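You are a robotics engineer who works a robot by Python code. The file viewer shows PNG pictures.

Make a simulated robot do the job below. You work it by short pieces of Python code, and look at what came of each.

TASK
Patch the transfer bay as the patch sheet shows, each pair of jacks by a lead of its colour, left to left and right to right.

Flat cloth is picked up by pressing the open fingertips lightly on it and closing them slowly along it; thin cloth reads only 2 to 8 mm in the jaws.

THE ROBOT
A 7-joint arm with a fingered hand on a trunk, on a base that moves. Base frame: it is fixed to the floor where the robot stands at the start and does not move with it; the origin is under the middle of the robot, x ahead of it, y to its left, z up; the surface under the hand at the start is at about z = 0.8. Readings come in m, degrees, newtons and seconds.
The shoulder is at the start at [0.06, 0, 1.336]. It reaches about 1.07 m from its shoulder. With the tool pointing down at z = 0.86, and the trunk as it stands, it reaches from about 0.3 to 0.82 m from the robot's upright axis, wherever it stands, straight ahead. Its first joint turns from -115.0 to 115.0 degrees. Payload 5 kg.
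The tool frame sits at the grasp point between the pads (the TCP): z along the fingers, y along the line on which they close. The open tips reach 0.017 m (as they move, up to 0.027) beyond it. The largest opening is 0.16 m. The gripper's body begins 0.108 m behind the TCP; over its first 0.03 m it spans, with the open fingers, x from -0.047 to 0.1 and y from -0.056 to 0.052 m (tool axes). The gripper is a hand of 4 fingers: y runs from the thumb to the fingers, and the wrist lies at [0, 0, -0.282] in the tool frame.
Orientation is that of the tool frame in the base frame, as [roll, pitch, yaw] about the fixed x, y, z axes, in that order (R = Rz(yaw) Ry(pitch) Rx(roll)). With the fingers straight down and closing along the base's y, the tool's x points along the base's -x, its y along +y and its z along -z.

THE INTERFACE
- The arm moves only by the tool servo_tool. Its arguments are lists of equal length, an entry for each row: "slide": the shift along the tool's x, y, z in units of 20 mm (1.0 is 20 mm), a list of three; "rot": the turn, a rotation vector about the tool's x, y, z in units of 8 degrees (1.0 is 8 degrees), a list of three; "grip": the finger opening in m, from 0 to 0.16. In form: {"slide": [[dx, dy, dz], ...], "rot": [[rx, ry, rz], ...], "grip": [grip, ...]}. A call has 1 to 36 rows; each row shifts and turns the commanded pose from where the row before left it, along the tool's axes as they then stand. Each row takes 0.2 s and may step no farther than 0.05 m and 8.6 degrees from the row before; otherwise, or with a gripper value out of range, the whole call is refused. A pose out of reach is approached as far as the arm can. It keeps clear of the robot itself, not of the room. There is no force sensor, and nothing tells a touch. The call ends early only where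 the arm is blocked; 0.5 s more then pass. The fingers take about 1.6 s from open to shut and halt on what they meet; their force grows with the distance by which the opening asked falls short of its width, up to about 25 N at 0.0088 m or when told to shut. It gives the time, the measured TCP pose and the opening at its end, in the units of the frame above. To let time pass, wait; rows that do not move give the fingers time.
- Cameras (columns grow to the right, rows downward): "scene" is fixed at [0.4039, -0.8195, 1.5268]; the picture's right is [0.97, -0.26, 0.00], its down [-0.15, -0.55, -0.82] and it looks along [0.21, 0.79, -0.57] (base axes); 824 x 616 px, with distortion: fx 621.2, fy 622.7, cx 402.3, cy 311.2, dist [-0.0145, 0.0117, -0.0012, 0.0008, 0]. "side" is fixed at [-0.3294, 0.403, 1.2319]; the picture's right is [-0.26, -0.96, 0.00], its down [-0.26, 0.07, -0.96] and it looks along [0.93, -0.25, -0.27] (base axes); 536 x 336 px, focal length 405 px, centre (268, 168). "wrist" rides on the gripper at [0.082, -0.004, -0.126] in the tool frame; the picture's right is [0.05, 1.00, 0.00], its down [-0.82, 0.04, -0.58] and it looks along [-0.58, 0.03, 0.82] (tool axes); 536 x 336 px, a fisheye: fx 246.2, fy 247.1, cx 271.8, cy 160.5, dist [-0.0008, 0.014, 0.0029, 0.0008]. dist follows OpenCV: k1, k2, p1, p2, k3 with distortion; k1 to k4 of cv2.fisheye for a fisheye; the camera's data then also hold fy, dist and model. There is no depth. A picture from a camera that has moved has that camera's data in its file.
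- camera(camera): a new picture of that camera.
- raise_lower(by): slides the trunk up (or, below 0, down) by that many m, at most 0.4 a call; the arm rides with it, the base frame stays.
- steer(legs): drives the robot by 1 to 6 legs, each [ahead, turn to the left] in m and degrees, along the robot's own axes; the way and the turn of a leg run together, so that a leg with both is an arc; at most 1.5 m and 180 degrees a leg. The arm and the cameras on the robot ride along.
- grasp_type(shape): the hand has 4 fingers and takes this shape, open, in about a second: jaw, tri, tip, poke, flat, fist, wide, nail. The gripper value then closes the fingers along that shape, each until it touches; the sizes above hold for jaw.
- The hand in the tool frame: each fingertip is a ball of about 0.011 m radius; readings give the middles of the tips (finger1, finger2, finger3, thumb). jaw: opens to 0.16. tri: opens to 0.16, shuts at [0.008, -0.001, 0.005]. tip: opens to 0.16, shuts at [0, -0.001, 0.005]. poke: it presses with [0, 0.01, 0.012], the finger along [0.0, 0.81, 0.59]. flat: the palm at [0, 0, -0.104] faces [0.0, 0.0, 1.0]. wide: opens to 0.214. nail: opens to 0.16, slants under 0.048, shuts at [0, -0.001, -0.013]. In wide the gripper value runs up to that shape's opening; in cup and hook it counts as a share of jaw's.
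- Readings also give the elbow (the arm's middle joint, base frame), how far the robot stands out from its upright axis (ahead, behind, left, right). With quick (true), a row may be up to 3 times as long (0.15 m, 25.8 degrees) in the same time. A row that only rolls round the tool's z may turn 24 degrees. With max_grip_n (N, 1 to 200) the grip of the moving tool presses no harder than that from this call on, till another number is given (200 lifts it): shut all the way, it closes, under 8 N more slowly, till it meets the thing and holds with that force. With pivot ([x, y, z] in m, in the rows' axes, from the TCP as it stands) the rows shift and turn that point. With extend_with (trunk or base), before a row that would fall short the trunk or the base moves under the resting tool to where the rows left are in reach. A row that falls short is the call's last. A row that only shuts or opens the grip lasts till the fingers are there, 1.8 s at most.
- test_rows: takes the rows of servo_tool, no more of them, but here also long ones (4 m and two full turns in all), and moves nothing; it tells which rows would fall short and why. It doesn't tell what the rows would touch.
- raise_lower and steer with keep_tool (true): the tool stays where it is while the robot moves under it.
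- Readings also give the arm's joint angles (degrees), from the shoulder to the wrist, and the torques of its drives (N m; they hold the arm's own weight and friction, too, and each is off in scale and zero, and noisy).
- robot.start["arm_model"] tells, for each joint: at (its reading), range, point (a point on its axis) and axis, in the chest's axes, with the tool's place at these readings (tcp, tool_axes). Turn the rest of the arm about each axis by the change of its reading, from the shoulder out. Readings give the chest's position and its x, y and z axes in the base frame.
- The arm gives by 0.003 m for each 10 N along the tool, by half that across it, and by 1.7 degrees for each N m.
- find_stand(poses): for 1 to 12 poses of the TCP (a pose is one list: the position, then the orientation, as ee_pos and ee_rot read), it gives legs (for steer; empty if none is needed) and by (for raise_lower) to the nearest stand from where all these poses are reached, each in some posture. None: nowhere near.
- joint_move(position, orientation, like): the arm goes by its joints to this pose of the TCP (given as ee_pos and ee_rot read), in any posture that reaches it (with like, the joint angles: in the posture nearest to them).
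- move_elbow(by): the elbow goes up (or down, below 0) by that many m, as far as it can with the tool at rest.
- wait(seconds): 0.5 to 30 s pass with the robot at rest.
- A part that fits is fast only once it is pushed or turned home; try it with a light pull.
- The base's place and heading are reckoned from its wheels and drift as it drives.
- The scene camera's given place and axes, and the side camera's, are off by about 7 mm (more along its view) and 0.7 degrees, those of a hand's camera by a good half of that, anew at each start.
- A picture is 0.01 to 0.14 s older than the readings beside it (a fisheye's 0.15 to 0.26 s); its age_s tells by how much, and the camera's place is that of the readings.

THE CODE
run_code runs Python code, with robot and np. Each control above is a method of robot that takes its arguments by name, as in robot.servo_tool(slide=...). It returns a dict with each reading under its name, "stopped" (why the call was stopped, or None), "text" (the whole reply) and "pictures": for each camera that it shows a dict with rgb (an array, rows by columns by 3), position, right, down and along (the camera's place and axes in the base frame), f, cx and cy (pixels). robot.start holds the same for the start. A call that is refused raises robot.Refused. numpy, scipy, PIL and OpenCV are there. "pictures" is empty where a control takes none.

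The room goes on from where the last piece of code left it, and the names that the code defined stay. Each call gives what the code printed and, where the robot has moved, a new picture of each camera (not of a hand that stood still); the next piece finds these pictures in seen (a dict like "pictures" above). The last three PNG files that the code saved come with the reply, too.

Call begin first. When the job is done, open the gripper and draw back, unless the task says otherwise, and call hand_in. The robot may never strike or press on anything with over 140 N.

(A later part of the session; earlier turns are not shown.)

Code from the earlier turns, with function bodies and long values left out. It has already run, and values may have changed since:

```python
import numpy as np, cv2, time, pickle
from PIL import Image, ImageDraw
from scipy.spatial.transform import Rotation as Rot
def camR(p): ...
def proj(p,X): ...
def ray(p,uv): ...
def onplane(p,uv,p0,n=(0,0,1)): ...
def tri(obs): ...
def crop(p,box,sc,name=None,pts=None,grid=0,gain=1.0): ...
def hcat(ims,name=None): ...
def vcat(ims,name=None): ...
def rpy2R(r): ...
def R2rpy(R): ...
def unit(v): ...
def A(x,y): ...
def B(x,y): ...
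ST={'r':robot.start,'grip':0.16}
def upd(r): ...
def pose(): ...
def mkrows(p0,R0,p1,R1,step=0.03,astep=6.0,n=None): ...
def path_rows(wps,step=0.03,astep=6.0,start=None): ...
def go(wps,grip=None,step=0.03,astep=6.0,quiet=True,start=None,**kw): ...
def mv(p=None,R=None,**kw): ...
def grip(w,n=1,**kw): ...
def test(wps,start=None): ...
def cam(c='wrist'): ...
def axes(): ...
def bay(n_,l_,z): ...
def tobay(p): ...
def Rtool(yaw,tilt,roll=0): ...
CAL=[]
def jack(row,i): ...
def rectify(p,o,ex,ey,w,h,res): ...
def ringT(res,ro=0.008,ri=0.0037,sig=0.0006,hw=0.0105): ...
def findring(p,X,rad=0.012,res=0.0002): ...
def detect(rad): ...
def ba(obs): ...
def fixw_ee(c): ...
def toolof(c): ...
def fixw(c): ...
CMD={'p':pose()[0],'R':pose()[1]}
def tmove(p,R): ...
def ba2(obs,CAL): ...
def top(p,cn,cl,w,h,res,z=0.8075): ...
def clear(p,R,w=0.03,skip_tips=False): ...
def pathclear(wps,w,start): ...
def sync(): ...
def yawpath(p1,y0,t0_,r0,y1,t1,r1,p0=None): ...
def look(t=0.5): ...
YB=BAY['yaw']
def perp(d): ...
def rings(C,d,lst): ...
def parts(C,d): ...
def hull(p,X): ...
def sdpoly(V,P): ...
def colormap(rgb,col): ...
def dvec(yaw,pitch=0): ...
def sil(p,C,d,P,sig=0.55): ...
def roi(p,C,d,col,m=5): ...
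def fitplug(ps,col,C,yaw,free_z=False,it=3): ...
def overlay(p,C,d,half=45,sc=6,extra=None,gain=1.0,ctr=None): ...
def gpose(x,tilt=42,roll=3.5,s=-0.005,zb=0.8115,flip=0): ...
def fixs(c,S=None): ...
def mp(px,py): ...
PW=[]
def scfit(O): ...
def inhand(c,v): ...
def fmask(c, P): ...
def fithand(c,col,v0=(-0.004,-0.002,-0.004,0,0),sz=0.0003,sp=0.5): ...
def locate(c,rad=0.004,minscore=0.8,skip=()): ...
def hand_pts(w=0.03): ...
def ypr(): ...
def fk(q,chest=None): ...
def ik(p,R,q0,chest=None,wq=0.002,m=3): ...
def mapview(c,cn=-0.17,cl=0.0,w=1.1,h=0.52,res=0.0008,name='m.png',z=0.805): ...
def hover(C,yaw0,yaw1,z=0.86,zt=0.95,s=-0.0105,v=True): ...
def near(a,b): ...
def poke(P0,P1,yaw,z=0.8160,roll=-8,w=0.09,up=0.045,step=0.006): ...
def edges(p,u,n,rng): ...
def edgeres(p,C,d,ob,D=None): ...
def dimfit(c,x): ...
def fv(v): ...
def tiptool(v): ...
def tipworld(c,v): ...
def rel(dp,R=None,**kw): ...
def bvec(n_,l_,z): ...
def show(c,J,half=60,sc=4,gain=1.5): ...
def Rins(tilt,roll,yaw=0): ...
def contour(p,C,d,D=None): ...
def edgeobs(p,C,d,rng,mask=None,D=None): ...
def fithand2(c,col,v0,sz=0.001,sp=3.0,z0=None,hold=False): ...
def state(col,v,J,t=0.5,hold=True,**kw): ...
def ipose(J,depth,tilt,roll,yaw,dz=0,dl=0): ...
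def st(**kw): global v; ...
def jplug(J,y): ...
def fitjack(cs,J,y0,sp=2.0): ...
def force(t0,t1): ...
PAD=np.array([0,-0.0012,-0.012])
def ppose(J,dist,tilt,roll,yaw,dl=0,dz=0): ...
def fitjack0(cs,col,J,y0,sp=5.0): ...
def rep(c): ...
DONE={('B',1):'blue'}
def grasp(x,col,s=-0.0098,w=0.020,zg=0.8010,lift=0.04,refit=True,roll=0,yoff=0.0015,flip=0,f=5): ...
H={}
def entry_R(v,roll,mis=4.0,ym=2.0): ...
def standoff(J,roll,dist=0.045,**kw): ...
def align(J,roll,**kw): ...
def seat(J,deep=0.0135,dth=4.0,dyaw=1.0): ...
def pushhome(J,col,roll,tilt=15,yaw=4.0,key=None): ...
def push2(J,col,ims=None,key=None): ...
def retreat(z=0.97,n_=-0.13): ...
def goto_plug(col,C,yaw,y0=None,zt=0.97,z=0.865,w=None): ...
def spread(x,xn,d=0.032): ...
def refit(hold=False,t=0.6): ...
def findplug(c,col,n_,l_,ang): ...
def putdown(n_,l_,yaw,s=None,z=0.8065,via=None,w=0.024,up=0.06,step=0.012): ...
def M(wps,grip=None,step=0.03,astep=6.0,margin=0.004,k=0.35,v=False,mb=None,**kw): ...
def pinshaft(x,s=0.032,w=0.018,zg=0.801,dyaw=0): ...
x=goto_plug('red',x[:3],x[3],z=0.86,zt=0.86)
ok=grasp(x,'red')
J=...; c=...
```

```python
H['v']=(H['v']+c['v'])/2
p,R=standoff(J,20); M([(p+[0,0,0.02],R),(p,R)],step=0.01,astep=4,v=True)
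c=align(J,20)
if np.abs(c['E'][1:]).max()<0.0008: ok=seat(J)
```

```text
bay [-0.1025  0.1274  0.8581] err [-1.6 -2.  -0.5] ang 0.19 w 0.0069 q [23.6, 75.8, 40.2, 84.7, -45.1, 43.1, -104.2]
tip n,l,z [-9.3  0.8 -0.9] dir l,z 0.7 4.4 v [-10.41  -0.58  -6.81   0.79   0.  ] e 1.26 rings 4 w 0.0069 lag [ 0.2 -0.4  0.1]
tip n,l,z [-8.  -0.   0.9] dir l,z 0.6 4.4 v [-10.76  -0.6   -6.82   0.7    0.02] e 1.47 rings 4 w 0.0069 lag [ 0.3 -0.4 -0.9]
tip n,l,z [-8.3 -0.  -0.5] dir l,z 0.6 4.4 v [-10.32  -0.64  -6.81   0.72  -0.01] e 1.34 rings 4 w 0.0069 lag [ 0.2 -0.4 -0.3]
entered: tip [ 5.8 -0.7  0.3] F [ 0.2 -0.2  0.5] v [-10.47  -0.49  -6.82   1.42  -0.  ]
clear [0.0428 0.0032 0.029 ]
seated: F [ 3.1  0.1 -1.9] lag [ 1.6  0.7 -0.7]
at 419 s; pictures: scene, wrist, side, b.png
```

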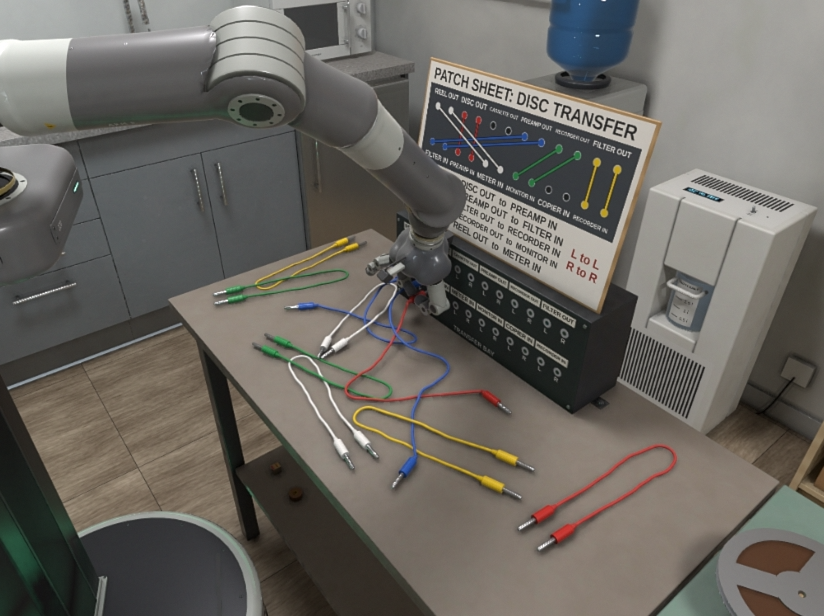

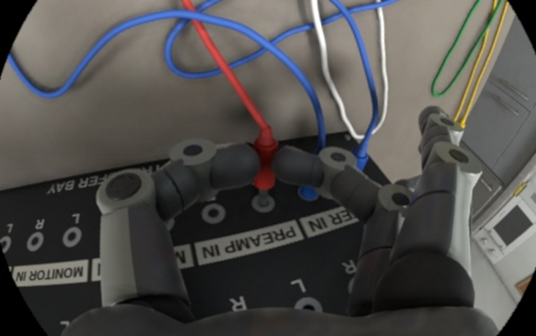

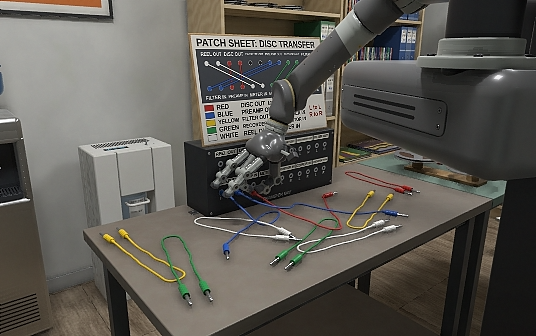

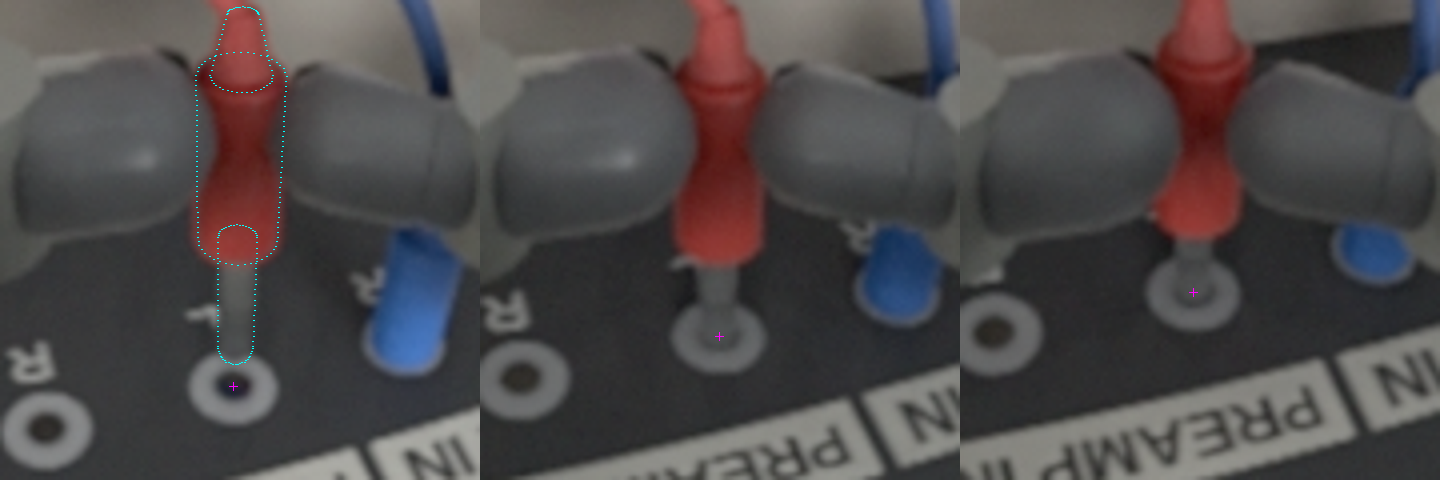

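```python
ok=pushhome(J,'red',20,key=('B',3)); print(ok)
```

```text
released: depth 6.3 yaw 1.6 e 0.28
push (pad,F,w) [(-60.6, 20.4, 0.0007)] lat [ 0.3 -2. ]
final depth 6.4 e 0.30
False
at 433 s; pictures: scene, wrist, side, c.png
```

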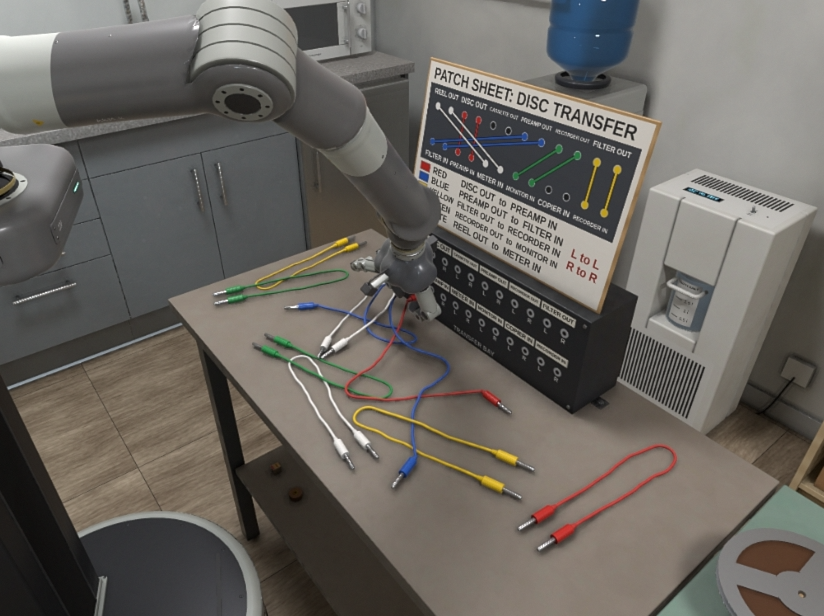

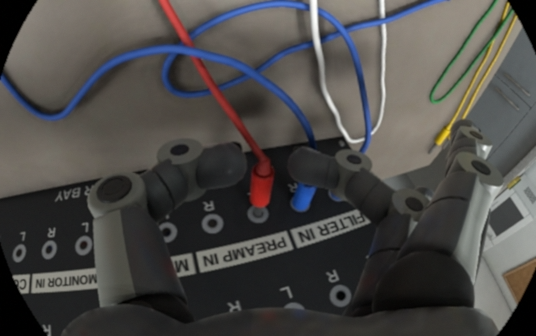

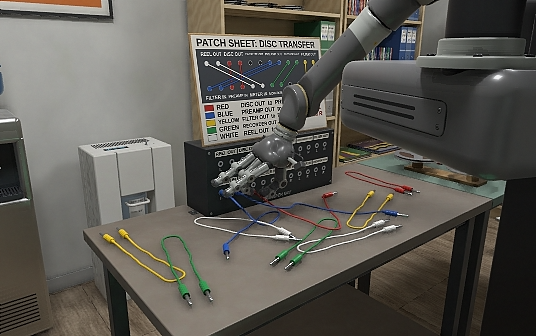

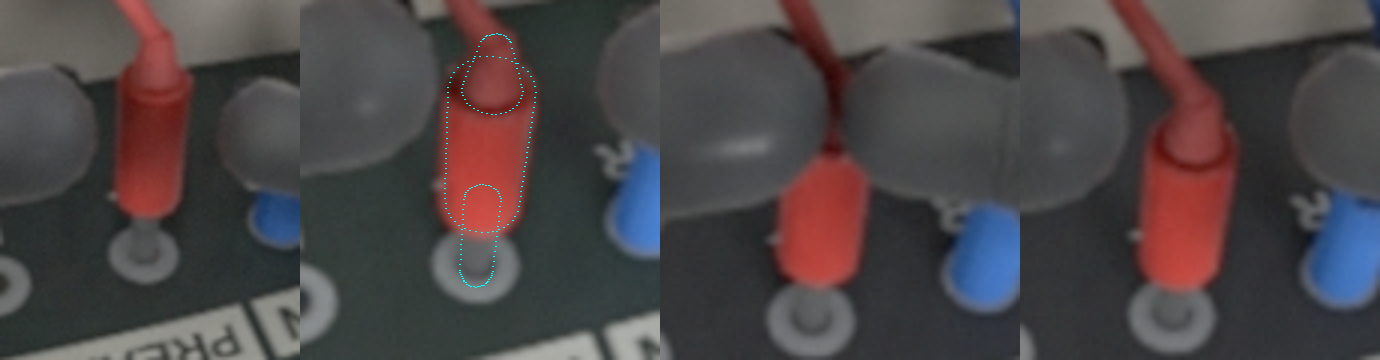

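```python
pad=lambda c:(tobay(c['tp2']+c['tR2']@PAD)-tobay(J))
c=locate(look()); e=pad(c); rel(bvec(-0.0625-e[0],-e[1],-0.002-e[2]))
grip(0.0,max_grip_n=10); c=locate(look()); t0=ST['r']['joint torques']; cs=[]
def lg(c): print('pad',np.round(pad(c)*1000,1),'F',force(t0,ST['r']['joint torques']),'w',c['w']); cs.append(c)
lg(c)
rel(bvec(0,0,0.002),step=0.001); lg(locate(look()))
rel(bvec(0.0065,0,0),step=0.0015); lg(locate(look())); n0=pad(cs[-1])[0]
for i in range(4):
    rel(bvec(0,0,0.001),step=0.001); lg(locate(look()))
    if pad(cs[-1])[0]>-0.0575: break
hcat([crop(c,(232,135,297,235),3.5,pts=proj(c,J),gain=1.5) for c in cs],'a.png')
```

```text
pad [-62.9   0.6  -1.9] F [0. 0. 0.] w 0.001
Traceback (most recent call last):
  File "code61", line 7, in <module>
    rel(bvec(0,0,0.002),step=0.001); lg(locate(look()))
                                               ~~~~^^
  File "code9", line 6, in fixw
    if 'tp2' not in c: c['tp2'],c['tR2']=toolof(c)
                                         ~~~~~~^^^
  File "code9", line 3, in toolof
    M=Rot.from_matrix(camR(c).T).as_matrix(); R=M@R0.T; p=c['position']-R@t0
                                                                        ~^~~
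ValueError: matmul: Input operand 1 has a mismatch in its core dimension 0, with gufunc signature (n?,k),(k,m?)->(n?,m?) (size 7 is different from 3)
at 437 s; pictures: scene, wrist, side
```

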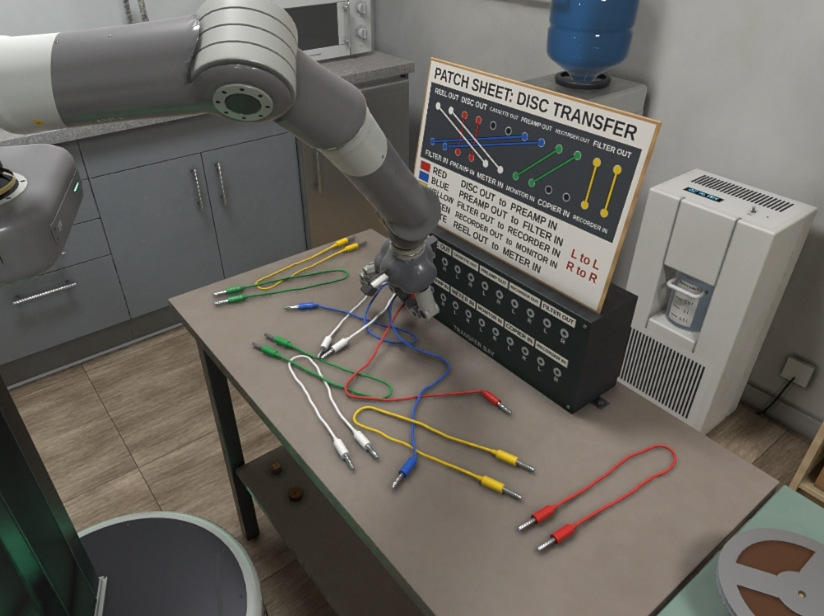

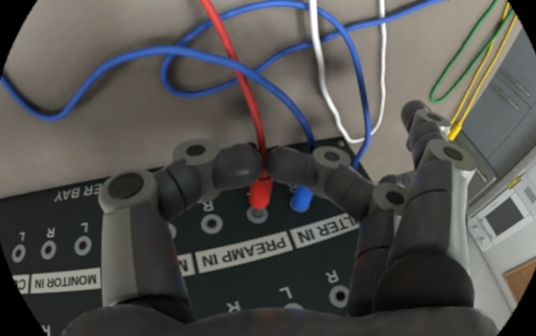

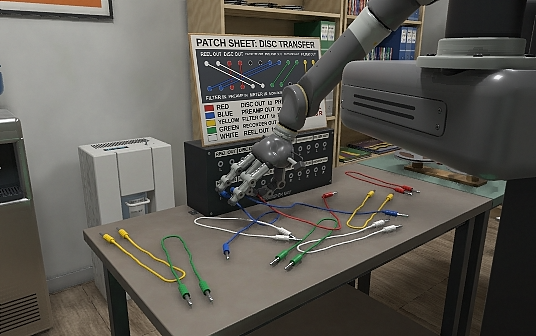

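```python
tq0=list(t0)
MOUNT_T=np.mean([c_['tR'].T@(c_['position']-c_['tp']) for c_ in CAL],0); MOUNT_R=Rot.from_matrix([c_['tR'].T@camR(c_).T for c_ in CAL]).mean().as_matrix(); t0=MOUNT_T.copy(); print(MOUNT_T)
def toolof(c):
    Mx=Rot.from_matrix(camR(c).T).as_matrix(); R=Mx@MOUNT_R.T; p=c['position']-R@MOUNT_T
    return (p+c['tp'])/2, Rot.from_matrix([R,c['tR']]).mean().as_matrix()
def lg(c): print('pad',np.round(pad(c)*1000,1),'F',force(tq0,ST['r']['joint torques']),'w',c['w']); cs.append(c)
lg(locate(look()))
rel(bvec(0.0065,0,0),step=0.0015); lg(locate(look()))
for i in range(4):
    if pad(cs[-1])[0]>-0.0575: break
    rel(bvec(0,0,0.001),step=0.001); lg(locate(look()))
hcat([crop(c,(232,135,297,235),3.5,pts=proj(c,J),gain=1.5) for c in cs],'a.png')
```

```text
[ 0.0804 -0.0048 -0.1251]
pad [-62.4  -0.1  -0.9] F [0.8 0.1 0.3] w 0.001
pad [-57.1   0.7   0.5] F [ 2.7  0.4 -0.3] w 0.001
at 440 s; pictures: scene, wrist, side, a.png
```

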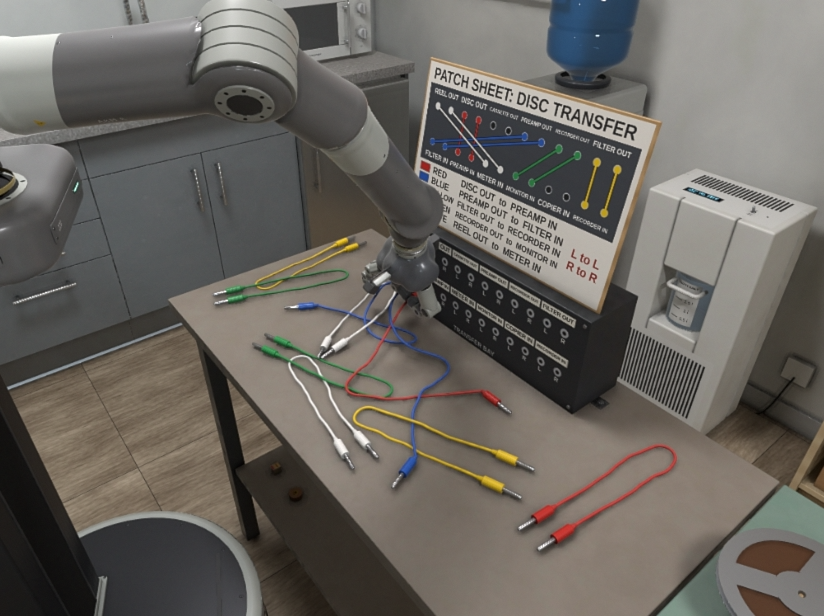

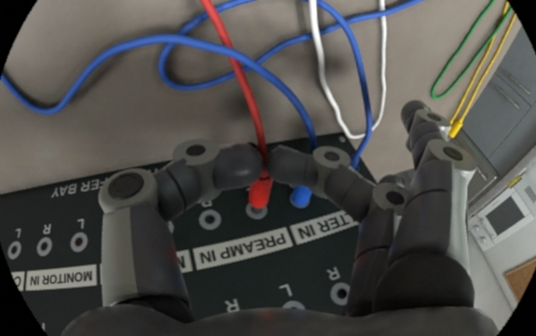

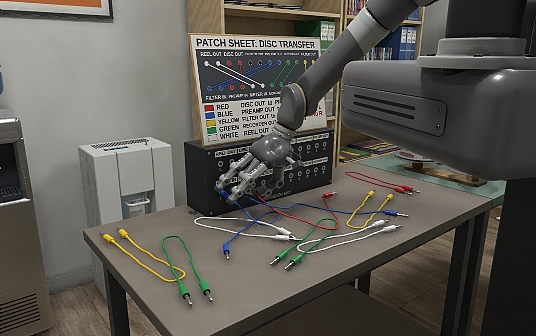

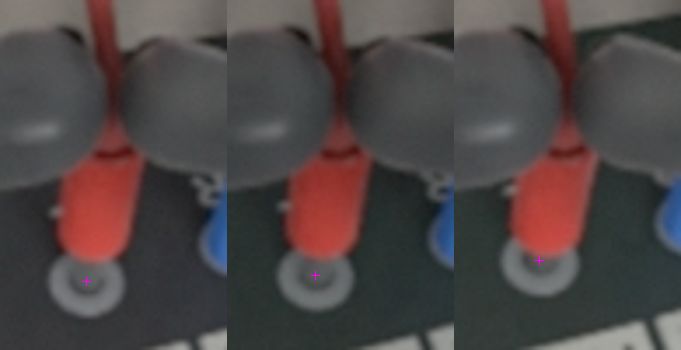

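```python
def padpos(c,J): return tobay(c['tp2']+c['tR2']@PAD)-tobay(J)
def push3(J,col,tq,ims,key):
    """the cone is held and the pin is past the mouth: drive it to the stop"""
    c=locate(look()); log=[]; done=0; tot=-0.0405-padpos(c,J)[0]-(tobay(CMD['p'])-tobay(c['tp2']))[0]
    for tgt in (tot*0.6,tot+0.004,tot+0.0075,tot+0.010,tot+0.0125):
        rel(bvec(tgt-done,0,0),step=0.0015); done=tgt; c=locate(look()); F=force(tq,ST['r']['joint torques']); log.append((round(padpos(c,J)[0]*1000,1),F[0],c['w']))
        if F[0]>19.5: break
    print('push (pad,F,w)',[tuple(map(float,t)) for t in log],'lat',np.round(padpos(c,J)[1:]*1000,1)); ims.append(crop(c,(220,135,310,225),4,gain=1.5))
    back=(tobay(CMD['p'])-tobay(c['tp2']))[0]+0.0005
    rel(bvec(-back,0,0),step=0.003); grip(0.022,max_grip_n=200); c=locate(look(0.8)); y,e=fitjack0([c],col,J,[0.029,0,0],sp=0.02)
    print('final depth %.1f e %.2f'%(y[0]*1000,e)); ims.append(crop(c,(220,135,310,225),4,gain=1.5)); hcat(ims,'c.png')
    ok=y[0]>0.0272 and log[-1][0]>-42.8
    if ok and key: DONE[key]=col
    return ok
def push2(J,col,ims=None,key=None,dist=0.0622):
    ims=[] if ims is None else ims
    c=locate(look()); e=padpos(c,J); rel(bvec(-dist-e[0],-e[1],-0.002-e[2])*0.85)
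    grip(0.0,max_grip_n=10); c=locate(look()); tq=list(ST['r']['joint torques']); e=padpos(c,J); n0=e[0]
    rel(bvec(0,np.clip(0.0004-e[1],-0.001,0.001),np.clip(0.0004-e[2],0.001,0.003)),step=0.001)
    for dl,dz in [(0,0),(0,0.0015),(0.0012,0),(-0.0024,0),(0.0012,-0.003),(0,0.0015)]:
        if (dl,dz)!=(0,0): rel(bvec(-0.006,0,0),step=0.003); rel(bvec(0,dl,dz),step=0.001)
        rel(bvec(0.006,0,0) if (dl,dz)!=(0,0) else bvec(0.0065,0,0),step=0.0015); c=locate(look()); e=padpos(c,J); F=force(tq,ST['r']['joint torques'])
        print('start: pad',np.round(e*1000,1),'F',F,'w',c['w'])
        if e[0]-n0>0.0032 and F[0]<8.5: return push3(J,col,tq,ims,key)
    print('STUCK'); rel(bvec(-0.006,0,0),step=0.003); ims.append(crop(c,(220,135,310,225),4,gain=1.5)); hcat(ims,'c.png'); return False
def pushhome(J,col,roll,tilt=15,yaw=4.0,key=None):
    rel(bvec(-0.0010,0,0),step=0.002); grip(0.022,max_grip_n=200); ca=locate(look(0.8))
    p,R=ppose(J,0.0622,tilt,roll,yaw,0,-0.002); M([(p,R)],step=0.004,astep=3,k=0.3,margin=0.0); cb=locate(look())
    y,e=fitjack0([cb],col,J,[0.009,0,1],sp=0.02); print('released: depth %.1f yaw %.1f e %.2f'%(y[0]*1000,y[1],e))
    ims=[crop(ca,(215,120,315,240),3,gain=1.5),overlay(cb,*jplug(J,y),half=45,sc=4,gain=1.5)]
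    if not(0.003<y[0]<0.024 and e<0.38): hcat(ims,'c.png'); print('CHECK PLUG'); return False
    return push2(J,col,ims,key,dist=0.0685-y[0])
ok=push3(J,'red',tq0,[],('B',3)); print(ok)
```

```text
push (pad,F,w) [(-52.0, 9.5, 0.001), (-41.5, 10.5, 0.0012), (-40.9, 17.3, 0.0014), (-40.6, 23.7, 0.0016)] lat [-0.2 -0.4]
final depth 29.5 e 0.29
True
at 450 s; pictures: scene, wrist, side, c.png
```

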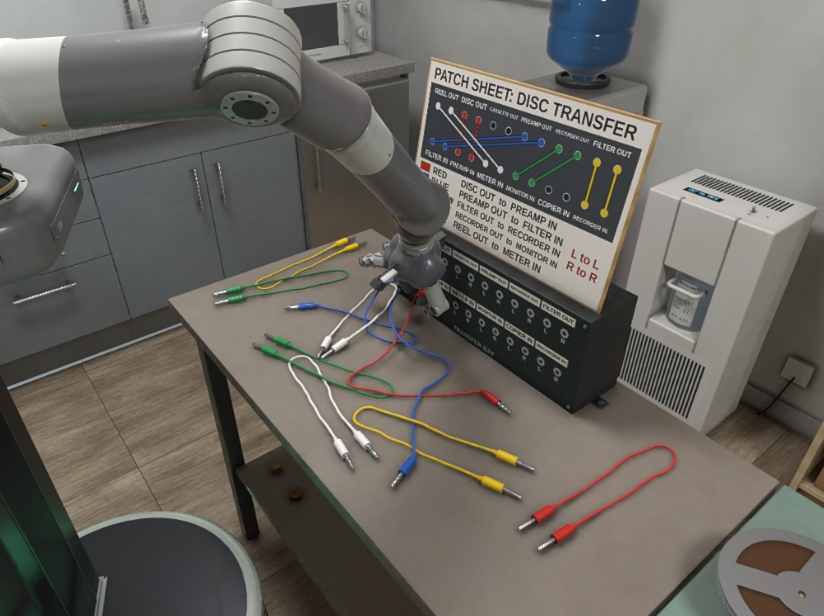

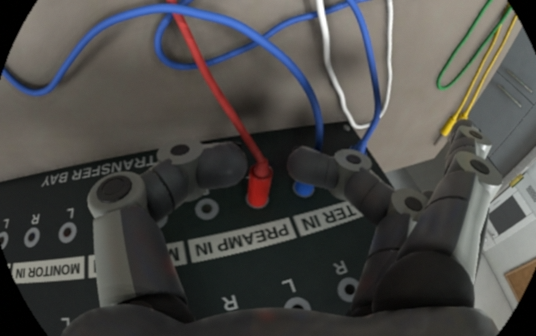

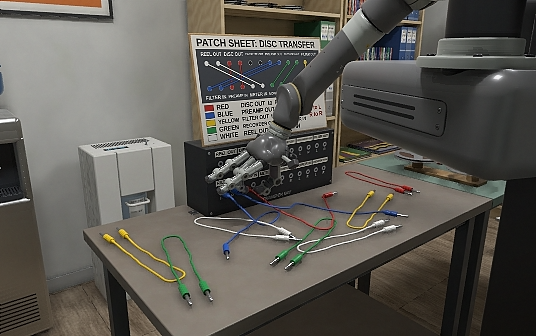

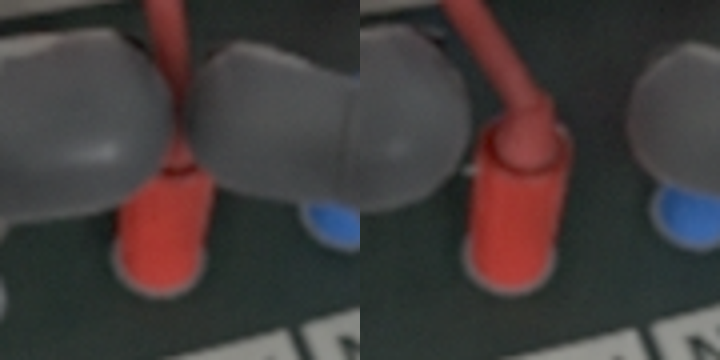

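```python
def seat(J,deep=0.0135,dth=4.0,dyaw=1.0):
    c=H['cal']; v=c['v']; E=c['E']; tq=ST['r']['joint torques']; n,l=axes(); cs=[c]
    rel(bvec(0.0062-E[0],-E[1]*0.7,-E[2]*0.7),step=0.002); c=locate(look()); cs.append(c); F=force(tq,ST['r']['joint torques'])
    T,d=tipworld(c,v); w_,ob,e=fithand2(c,H['col'],v,hold=True); print('entered: tip',np.round((tobay(T)-tobay(J))*1000,1),'F',F,'v',fv(w_))
    if F[0]<3.0 and (T-J)@n>0.004:
        pin=np.array([0,v[1],H['z0']]); P=CMD['p']+CMD['R']@pin; Pm=c['tp2']+c['tR2']@pin; off=(Pm-J)-n*((Pm-J)@n); a=H['ang']; R=Rins(a[0]+dth,a[1],a[2]+dyaw)
        p1=P+n*0.0005-0.85*off-R@pin; p=p1+n*(deep-0.0067); print('clear',clear(p,R,0.005),'off',np.round(off*1000,1))
        M([(p1,R),(p,R)],step=0.0015,astep=1,k=0,margin=-0.001,mb=-0.001); c=locate(look()); cs.append(c); print('seated: F',force(tq,ST['r']['joint torques']),'lag',np.round(1000*(tobay(CMD['p'])-tobay(c['tp2'])),1))
        ok=True
    else: ok=False; print('NOT ENTERED')
    H['cs']=cs; H['J']=J
    hcat([show(cs[0],J,sc=3)]+[crop(c,(205,130,325,250),3,pts=proj(c,J),gain=1.5) for c in cs[1:]],'b.png'); return ok
retreat(z=1.0,n_=-0.2)
r=upd(robot.raise_lower(by=-0.18,keep_tool=True)); sync(); print(r['text'])
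W=hover(PW[2][1][:3],YB,-161.5,z=0.865,zt=0.97); print(test(W,(CMD['p'],CMD['R']))['text'])
f=np.array([0,0.0555,0.006]); R=Rtool(-161.5,0,-8); print(ik(bay(-0.193,-0.404,0.816)-R@f,R,[25,80,0,40,0,70,45]), ik(bay(-0.193,-0.404,0.86)-R@f,R,[25,80,0,40,0,70,45]))
```

```text
time: 456.9
ee_pos: [0.5448, 0.0911, 1.0013]
ee_rot: [-179.7, 0.1, -157.2]
grip_width: 0.0227
shape: nail
fingertips: [[0.0305, 0.1246, -0.0148], [0.0003, 0.0223, -0.0124], [-0.03, 0.1243, -0.014], [-0.0004, -0.0235, -0.0147]]
joint angles: [24.6, 25.0, 42.8, 110.5, -38.1, 61.4, -100.7]
joint torques: [-1.67, -18.21, 3.41, -10.13, -0.26, -0.21, -0.05]
elbow: [0.2446, -0.0527, 1.4939]
trunk travel left (down, up): [-0.763, 0.227]
robot x, y, heading: [0.0022, 0.0012, 0.3]
stands out: [0.604, 0.302, 0.345, 0.345]
chest position: [-0.0002, 0.0003, 1.155]
chest axes: [[1.0, 0.0, 0.0], [0.0, 1.0, -0.0001], [0.0, 0.0001, 1.0]]
every row is in reach
fingertips at the last pose, as now bent (base frame): [[0.817, -0.438, 0.877], [0.756, -0.352, 0.874], [0.76, -0.458, 0.876], [0.741, -0.308, 0.876]]
(array([ 28.3,  87.5,   0.2,  11.6, -27.4, 104. ,  10. ]), 2.43) (array([ 28.2,  84.3,  -1. ,  11.6, -28.5, 108.7,   7.9]), 1.72)
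at 457 s; pictures: scene, wrist, side
```

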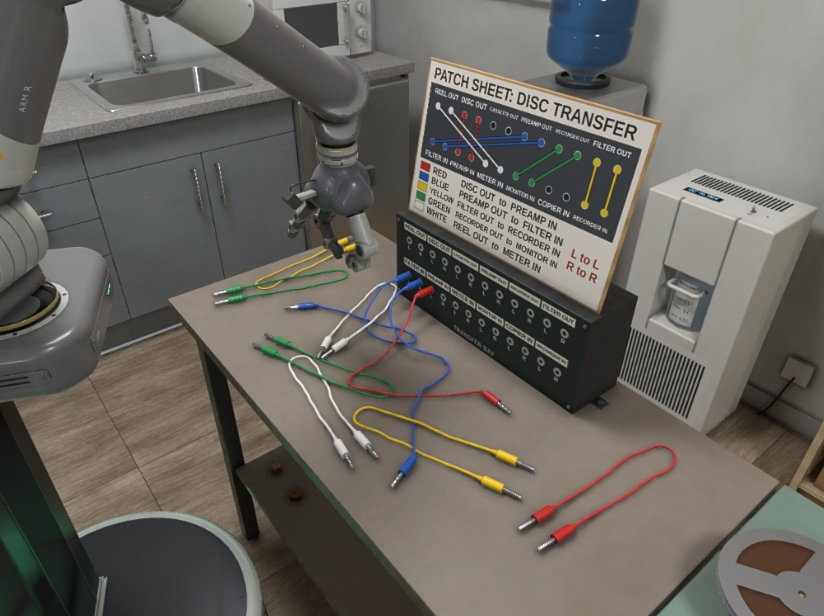

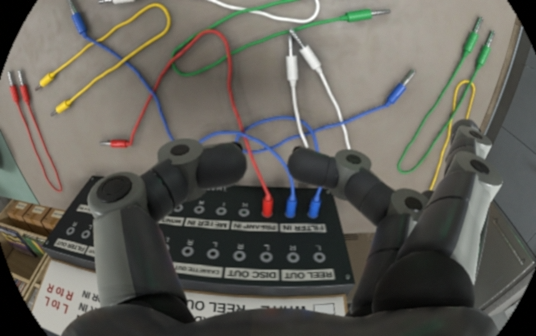

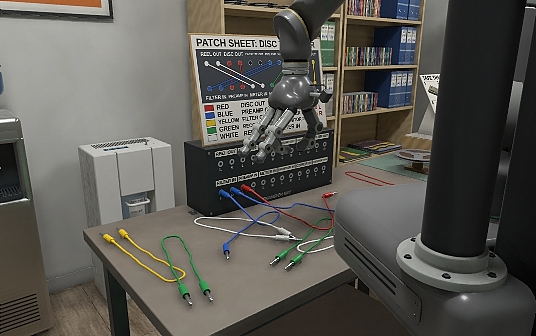

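```python
def poke(P0,P1,yaw,z=0.8160,roll=-8,w=0.09,up=0.045,step=0.006,tilt=0,via=()):
    if abs(ST['grip']-w)>1e-4: grip(w,max_grip_n=200); upd(robot.wait(seconds=0.5))
    f=np.array([0,w/2+0.0105,0.006]); R=Rtool(yaw,tilt,roll)
    def T(P,zz): P=np.array(P,float).copy(); P[2]=zz; return P-R@f
    M([(T(P0,z+0.035),R)],margin=-0.005,k=0.5); M([(T(P0,z),R)],step=0.008,margin=-0.015,k=0); e=pose()[0][2]-CMD['p'][2]
    M([(T(P,z),R) for P in list(via)+[P1]],step=step,margin=-0.015,k=0); print('poke z err %.1f %.1f'%(e*1000,(pose()[0][2]-CMD['p'][2])*1000))
    M([(T(P1,z+up),R)],step=0.015,margin=-0.015); H['yaw']=yaw
def spread(x,xn,d=0.034,**kw):
    mid=(x[:3]+xn[:3])/2; dd=unit(xn[:3]-x[:3]); poke(mid-dd*0.002,mid+dd*d,x[3],**kw)
def footprint(c,x,s=-0.0098,name='m.png',flip=0,size=0.26):
    b=tobay(x[:3]); im=mapview(c,b[0],b[1],size,size*0.8,0.0004,None); d=ImageDraw.Draw(im); R=Rtool(x[3]+flip,0); P=x[:3]+dvec(x[3])*s
    def px(q): t=tobay(P+R@np.array([q[0],q[1],0])); return ((im.width-1)/2-(t[1]-b[1])/0.0004,(im.height-1)/2-(t[0]-b[0])/0.0004)
    for poly in ([(-.014,-.009),(.014,-.009),(.014,-.062),(-.014,-.062)],[(-.01,.011),(.01,.011),(.01,.048),(-.01,.048)],[(-.041,.085),(.041,.085),(.041,.135),(-.041,.135)]): d.polygon([px(q) for q in poly],outline='magenta')
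    if name: im.save(name)
    return im
x=goto_plug('red',PW[2][1][:3],-161.5,w=0.09,z=0.88); xn,e=fitplug([H['c']],'red',PW[3][1][:3],-161.5); print(tobay(xn[:3]),e); footprint(H['c'],x)
```

```text
bay [-0.1811 -0.3489  0.8769] err [-0.1  0.7 -3.1] ang 0.55 w 0.0899 q [24.2, 71.2, -4.7, 36.9, -20.3, 85.9, 18.8]
red at [-0.1943 -0.3506  0.8078] yaw -161.4 e 0.18
[-0.1973 -0.3883  0.8078] 0.18779777405926162
at 467 s; pictures: scene, wrist, side, m.png
```

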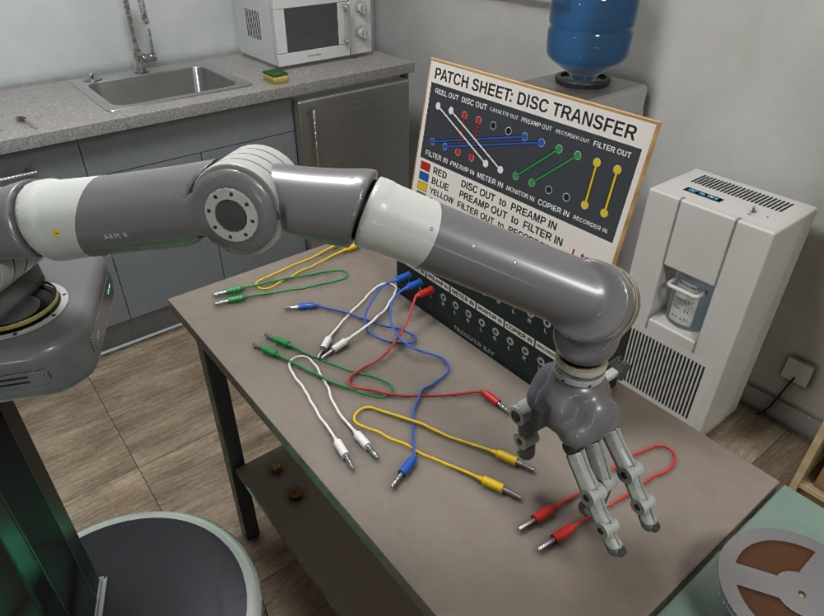

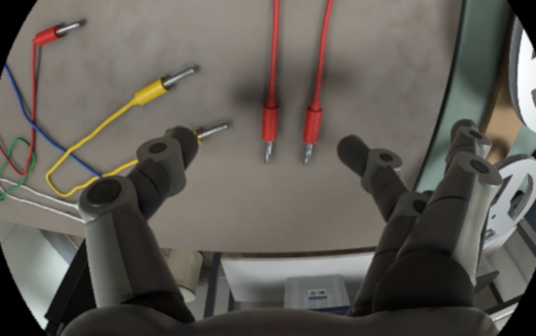

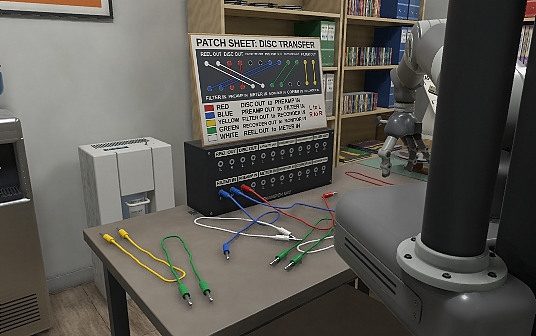

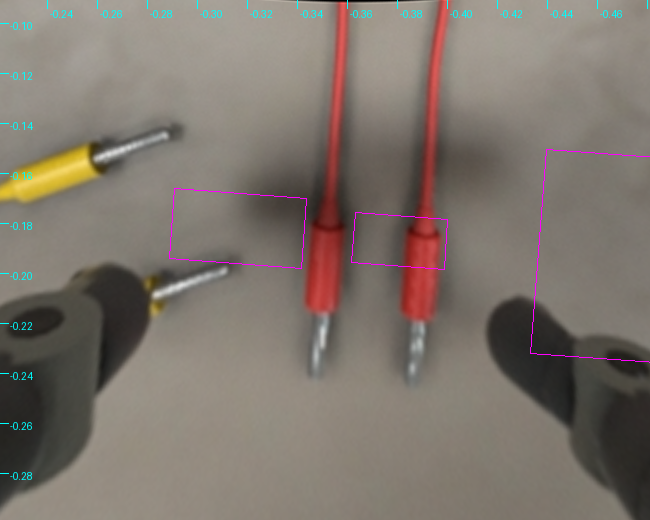

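```python
poke(bay(-0.180,-0.303,0),bay(-0.207,-0.303,0),-161.4,tilt=0)
spread(x,xn,0.034,tilt=-8)
x=goto_plug('red',x[:3],x[3],z=0.865,zt=0.865); footprint(H['c'],x)
ok=grasp(x,'red')
```

```text
poke z err 0.3 -0.6
poke z err -2.1 -1.4
bay [-0.1818 -0.3503  0.8654] err [1.5 1.8 0.4] ang 0.23 w 0.0888 q [24.6, 71.5, -4.0, 37.9, -20.2, 83.9, 20.3]
red at [-0.1936 -0.3506  0.8078] yaw -161.6 e 0.19
refit [-0.3 -0.8] -0.4 0.24
z down 0.8013 shut 0.8036  w 0.0060 0.0062 q [24.8, 73.6, -4.3, 37.3, -19.1, 81.9, 21.1]
in hand [-10.1   -1.05  -5.64   0.54   0.41] tip [-55.3  -0.6  -6. ] 0.74
at 491 s; pictures: scene, wrist, side, m.png, a.png
```

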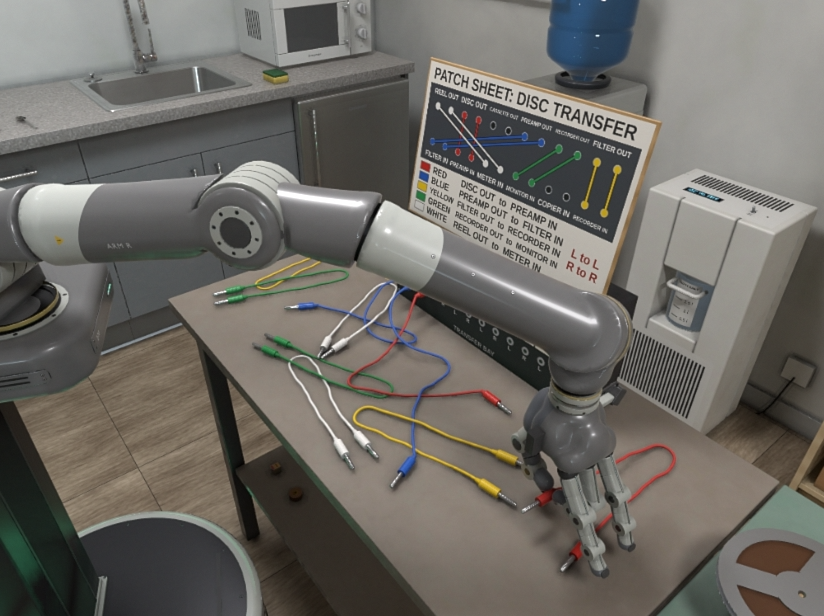

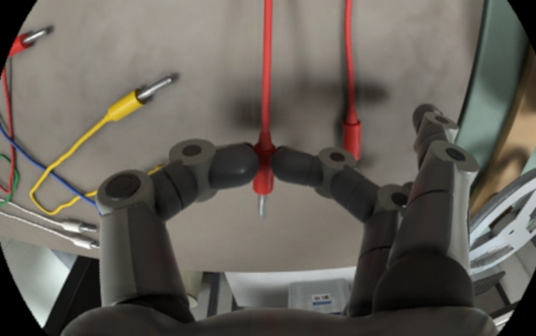

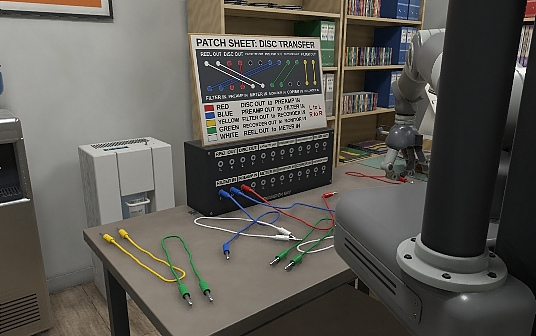

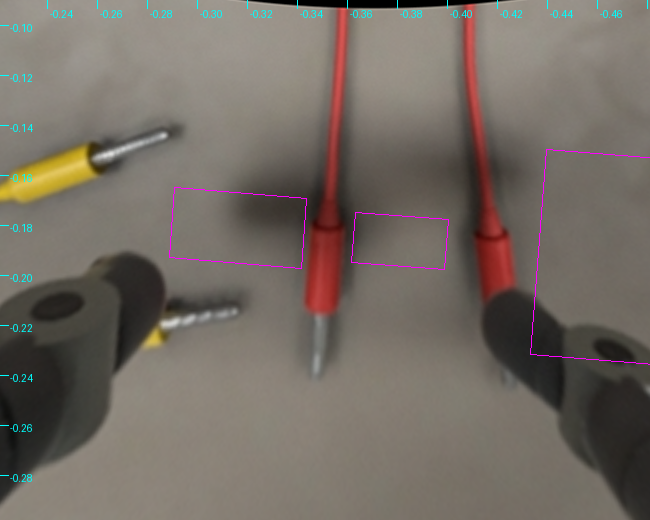

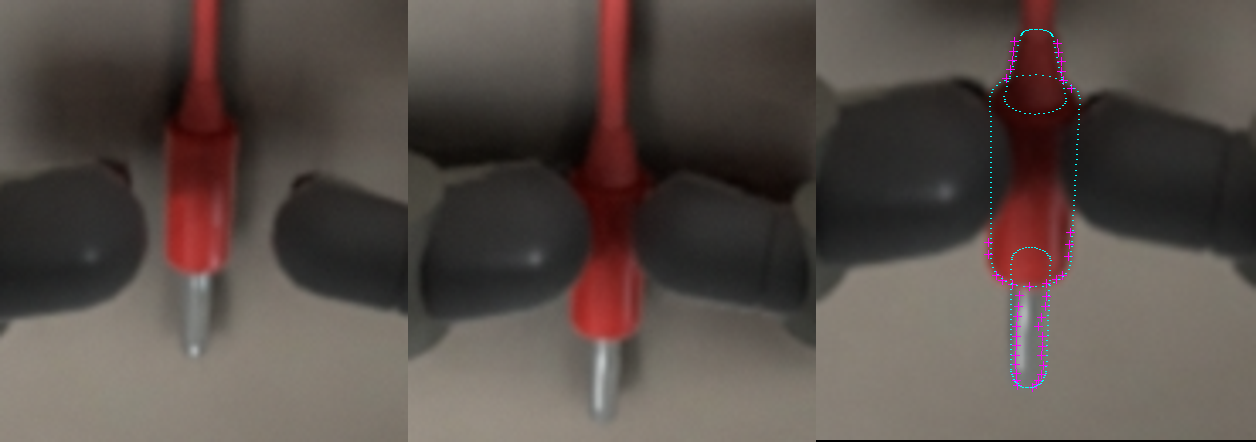

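```python
def showrefit(c,name='b.png'): overlay(c,*inhand(c,c['v']),half=55,sc=3,ctr=(265,178),extra=c['ob'][0][c['ob'][2]>0.3]).save(name)
def insert(key,roll=20):
    J=jack(*key); p,R=standoff(J,roll); M([(p+[0,0,0.02],R),(p,R)],step=0.01,astep=4,v=True)
    c=align(J,roll)
    if np.abs(c['E'][1:]).max()>=0.0009: print('NOT ALIGNED'); show(c,J).save('b.png'); return False
    return seat(J)
grip(0.0,max_grip_n=10)
M([(bay(-0.19,-0.31,1.0),None)],step=0.012,margin=-0.02)
M(yawpath(bay(-0.19,-0.20,1.03),-161.6,0,0,YB,0,0),step=0.012,astep=5,v=True); c=refit()
M([(bay(-0.13,0.04,0.95),None)],step=0.012,v=True); c2_=refit(); showrefit(c2_)
```

```text
bay [-0.1888 -0.1985  1.0276] err [ 0.5  1.9 -2.4] ang 0.43 w 0.0045 q [36.2, 42.3, 30.7, 74.7, -45.0, 80.9, -140.0]
refit [-10.01  -1.1   -5.8   -0.21   0.41] tip [-55.2  -1.3  -6.1] e 1.02 w 0.0045
bay [-0.1319  0.0386  0.9474] err [-1.1 -2.  -2.6] ang 0.48 w 0.0045 q [20.0, 39.4, 33.9, 94.7, -43.5, 63.0, -106.4]
refit [-11.16  -1.34  -5.54  -0.17  -0.7 ] tip [-56.4  -1.5  -5. ] e 1.06 w 0.0045
at 511 s; pictures: scene, wrist, side, b.png
```

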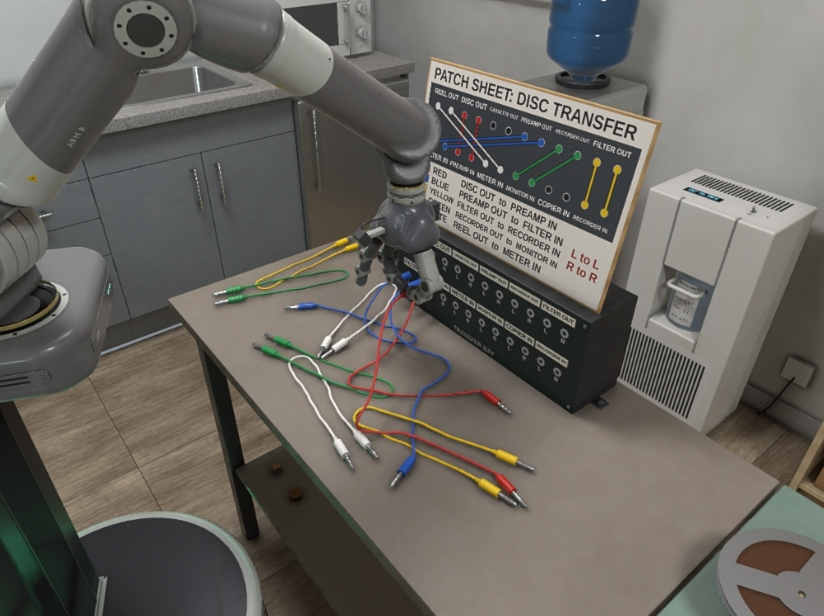

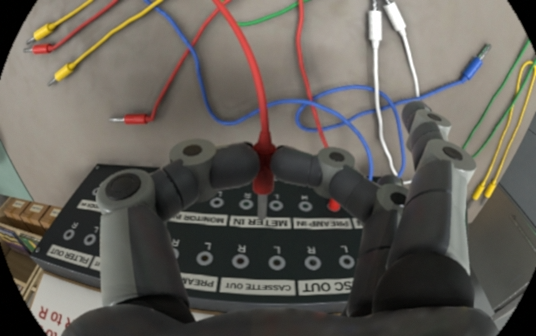

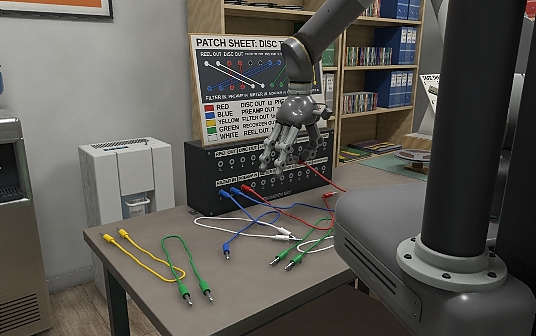

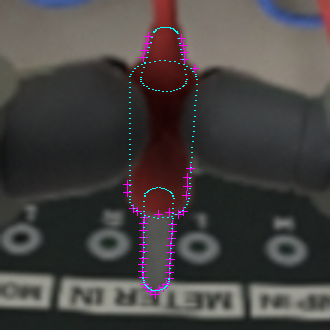

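```python
H['v']=(H['v']+c['v']+c2_['v'])/3
ok=insert(('B',4))
if ok: ok=pushhome(jack('B',4),'red',20,key=('B',4)); print(ok)
```

```text
bay [-0.0982  0.0931  0.8605] err [1.5 1.2 0.6] ang 0.33 w 0.0045 q [26.7, 56.4, 41.2, 88.9, -32.9, 56.7, -116.1]
tip n,l,z [-8.6  0.4 -1.5] dir l,z 0.3 4.1 v [-10.48  -1.21  -5.66  -0.03   0.03] e 0.92 rings 4 w 0.0045 lag [-0.1  0.1  0.9]
tip n,l,z [-7.9 -0.2  1. ] dir l,z 0.3 4.1 v [-10.64  -1.21  -5.66  -0.02   0.04] e 1.13 rings 4 w 0.0045 lag [-0.1  0.3 -0.3]
tip n,l,z [-7.6 -0.2 -0.7] dir l,z 0.3 4.1 v [-10.49  -1.24  -5.66  -0.03   0.03] e 1.03 rings 4 w 0.0045 lag [-0.6  0.4  0.5]
tip n,l,z [-7.7 -0.2 -0.7] dir l,z 0.3 4.1 v [-10.45  -1.22  -5.66   0.01   0.03] e 1.12 rings 4 w 0.0045 lag [-1.   0.6  1.1]
entered: tip [4.6 0.2 0. ] F [-0.4 -0.2 -0.2] v [-10.66  -1.13  -5.66  -0.38   0.02]
clear [0.0472 0.0057 0.03  ] off [ 0.1 -0.1 -4. ]
seated: F [4.7 0.9 0.1] lag [1.4 0.5 1.6]
released: depth 8.4 yaw 0.4 e 0.30
start: pad [-56.9   0.   -0.5] F [ 3.1  0.3 -0.6] w 0.0013
push (pad,F,w) [(-49.9, 9.5, 0.0016), (-40.9, 12.7, 0.0016), (-40.3, 20.9, 0.0018)] lat [-0.4 -1.5]
final depth 29.1 e 0.29
True
at 543 s; pictures: scene, wrist, side, b.png, c.png
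```

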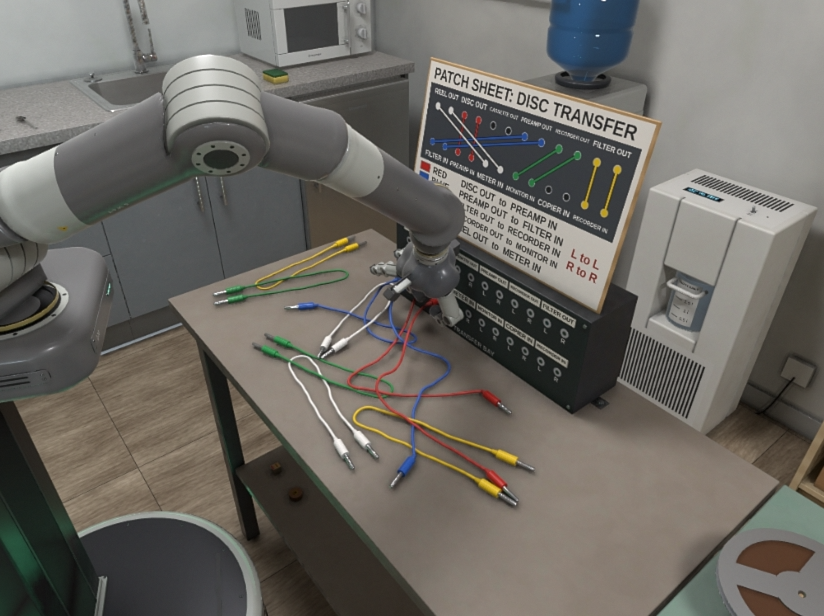

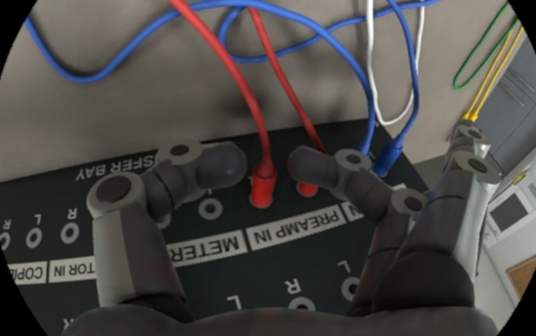

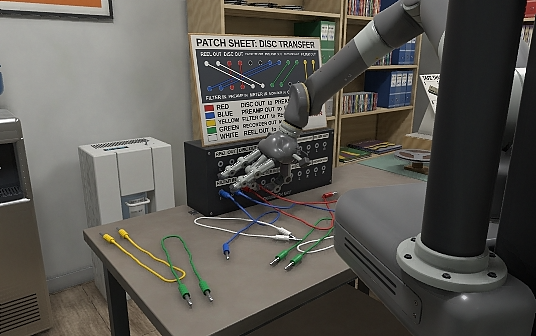

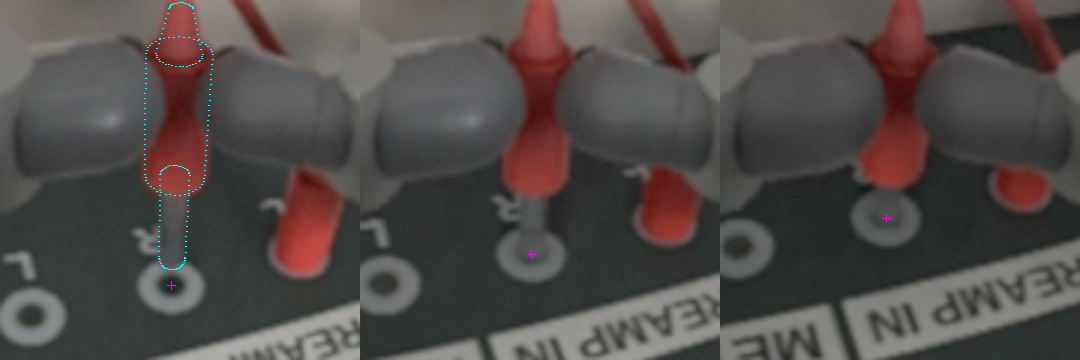

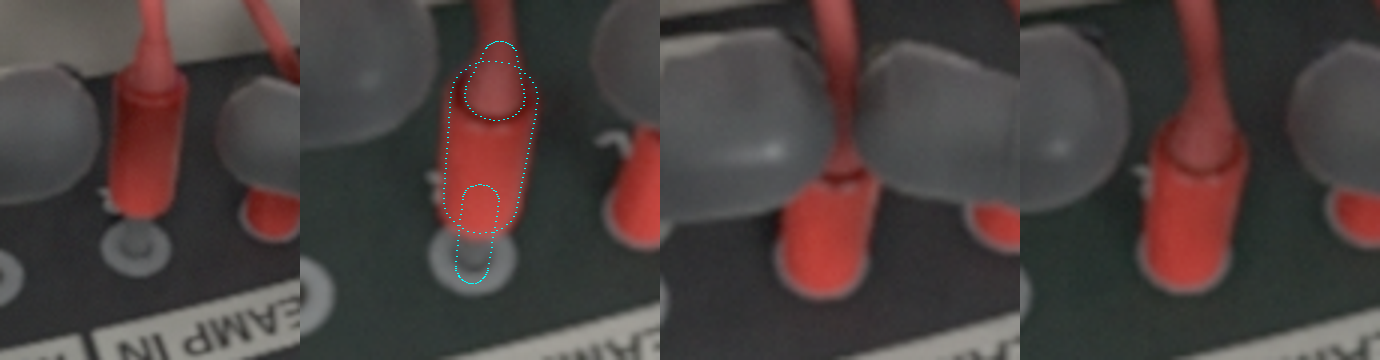

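```python
def survey(n_=-0.2,l_=0.05,z=1.0,w=0.8,h=0.44,res=0.0007):
    p=CMD['p'].copy(); p[2]=max(p[2],0.95); y0=H['yaw']
    M([(p,None)]+yawpath(bay(n_,l_,z),y0,0,0,YB,0,0,p0=p)+[(bay(n_,l_,z),Rtool(YB,-20))],grip=0.16,max_grip_n=200); c=look(1.0); mapview(c,-0.2,l_,w,h,res)
    M([(None,Rtool(YB,0))]); H['yaw']=YB; return c
retreat(); c=survey(-0.2,0.09)
```

```text
at 552 s; pictures: scene, wrist, side, m.png
```

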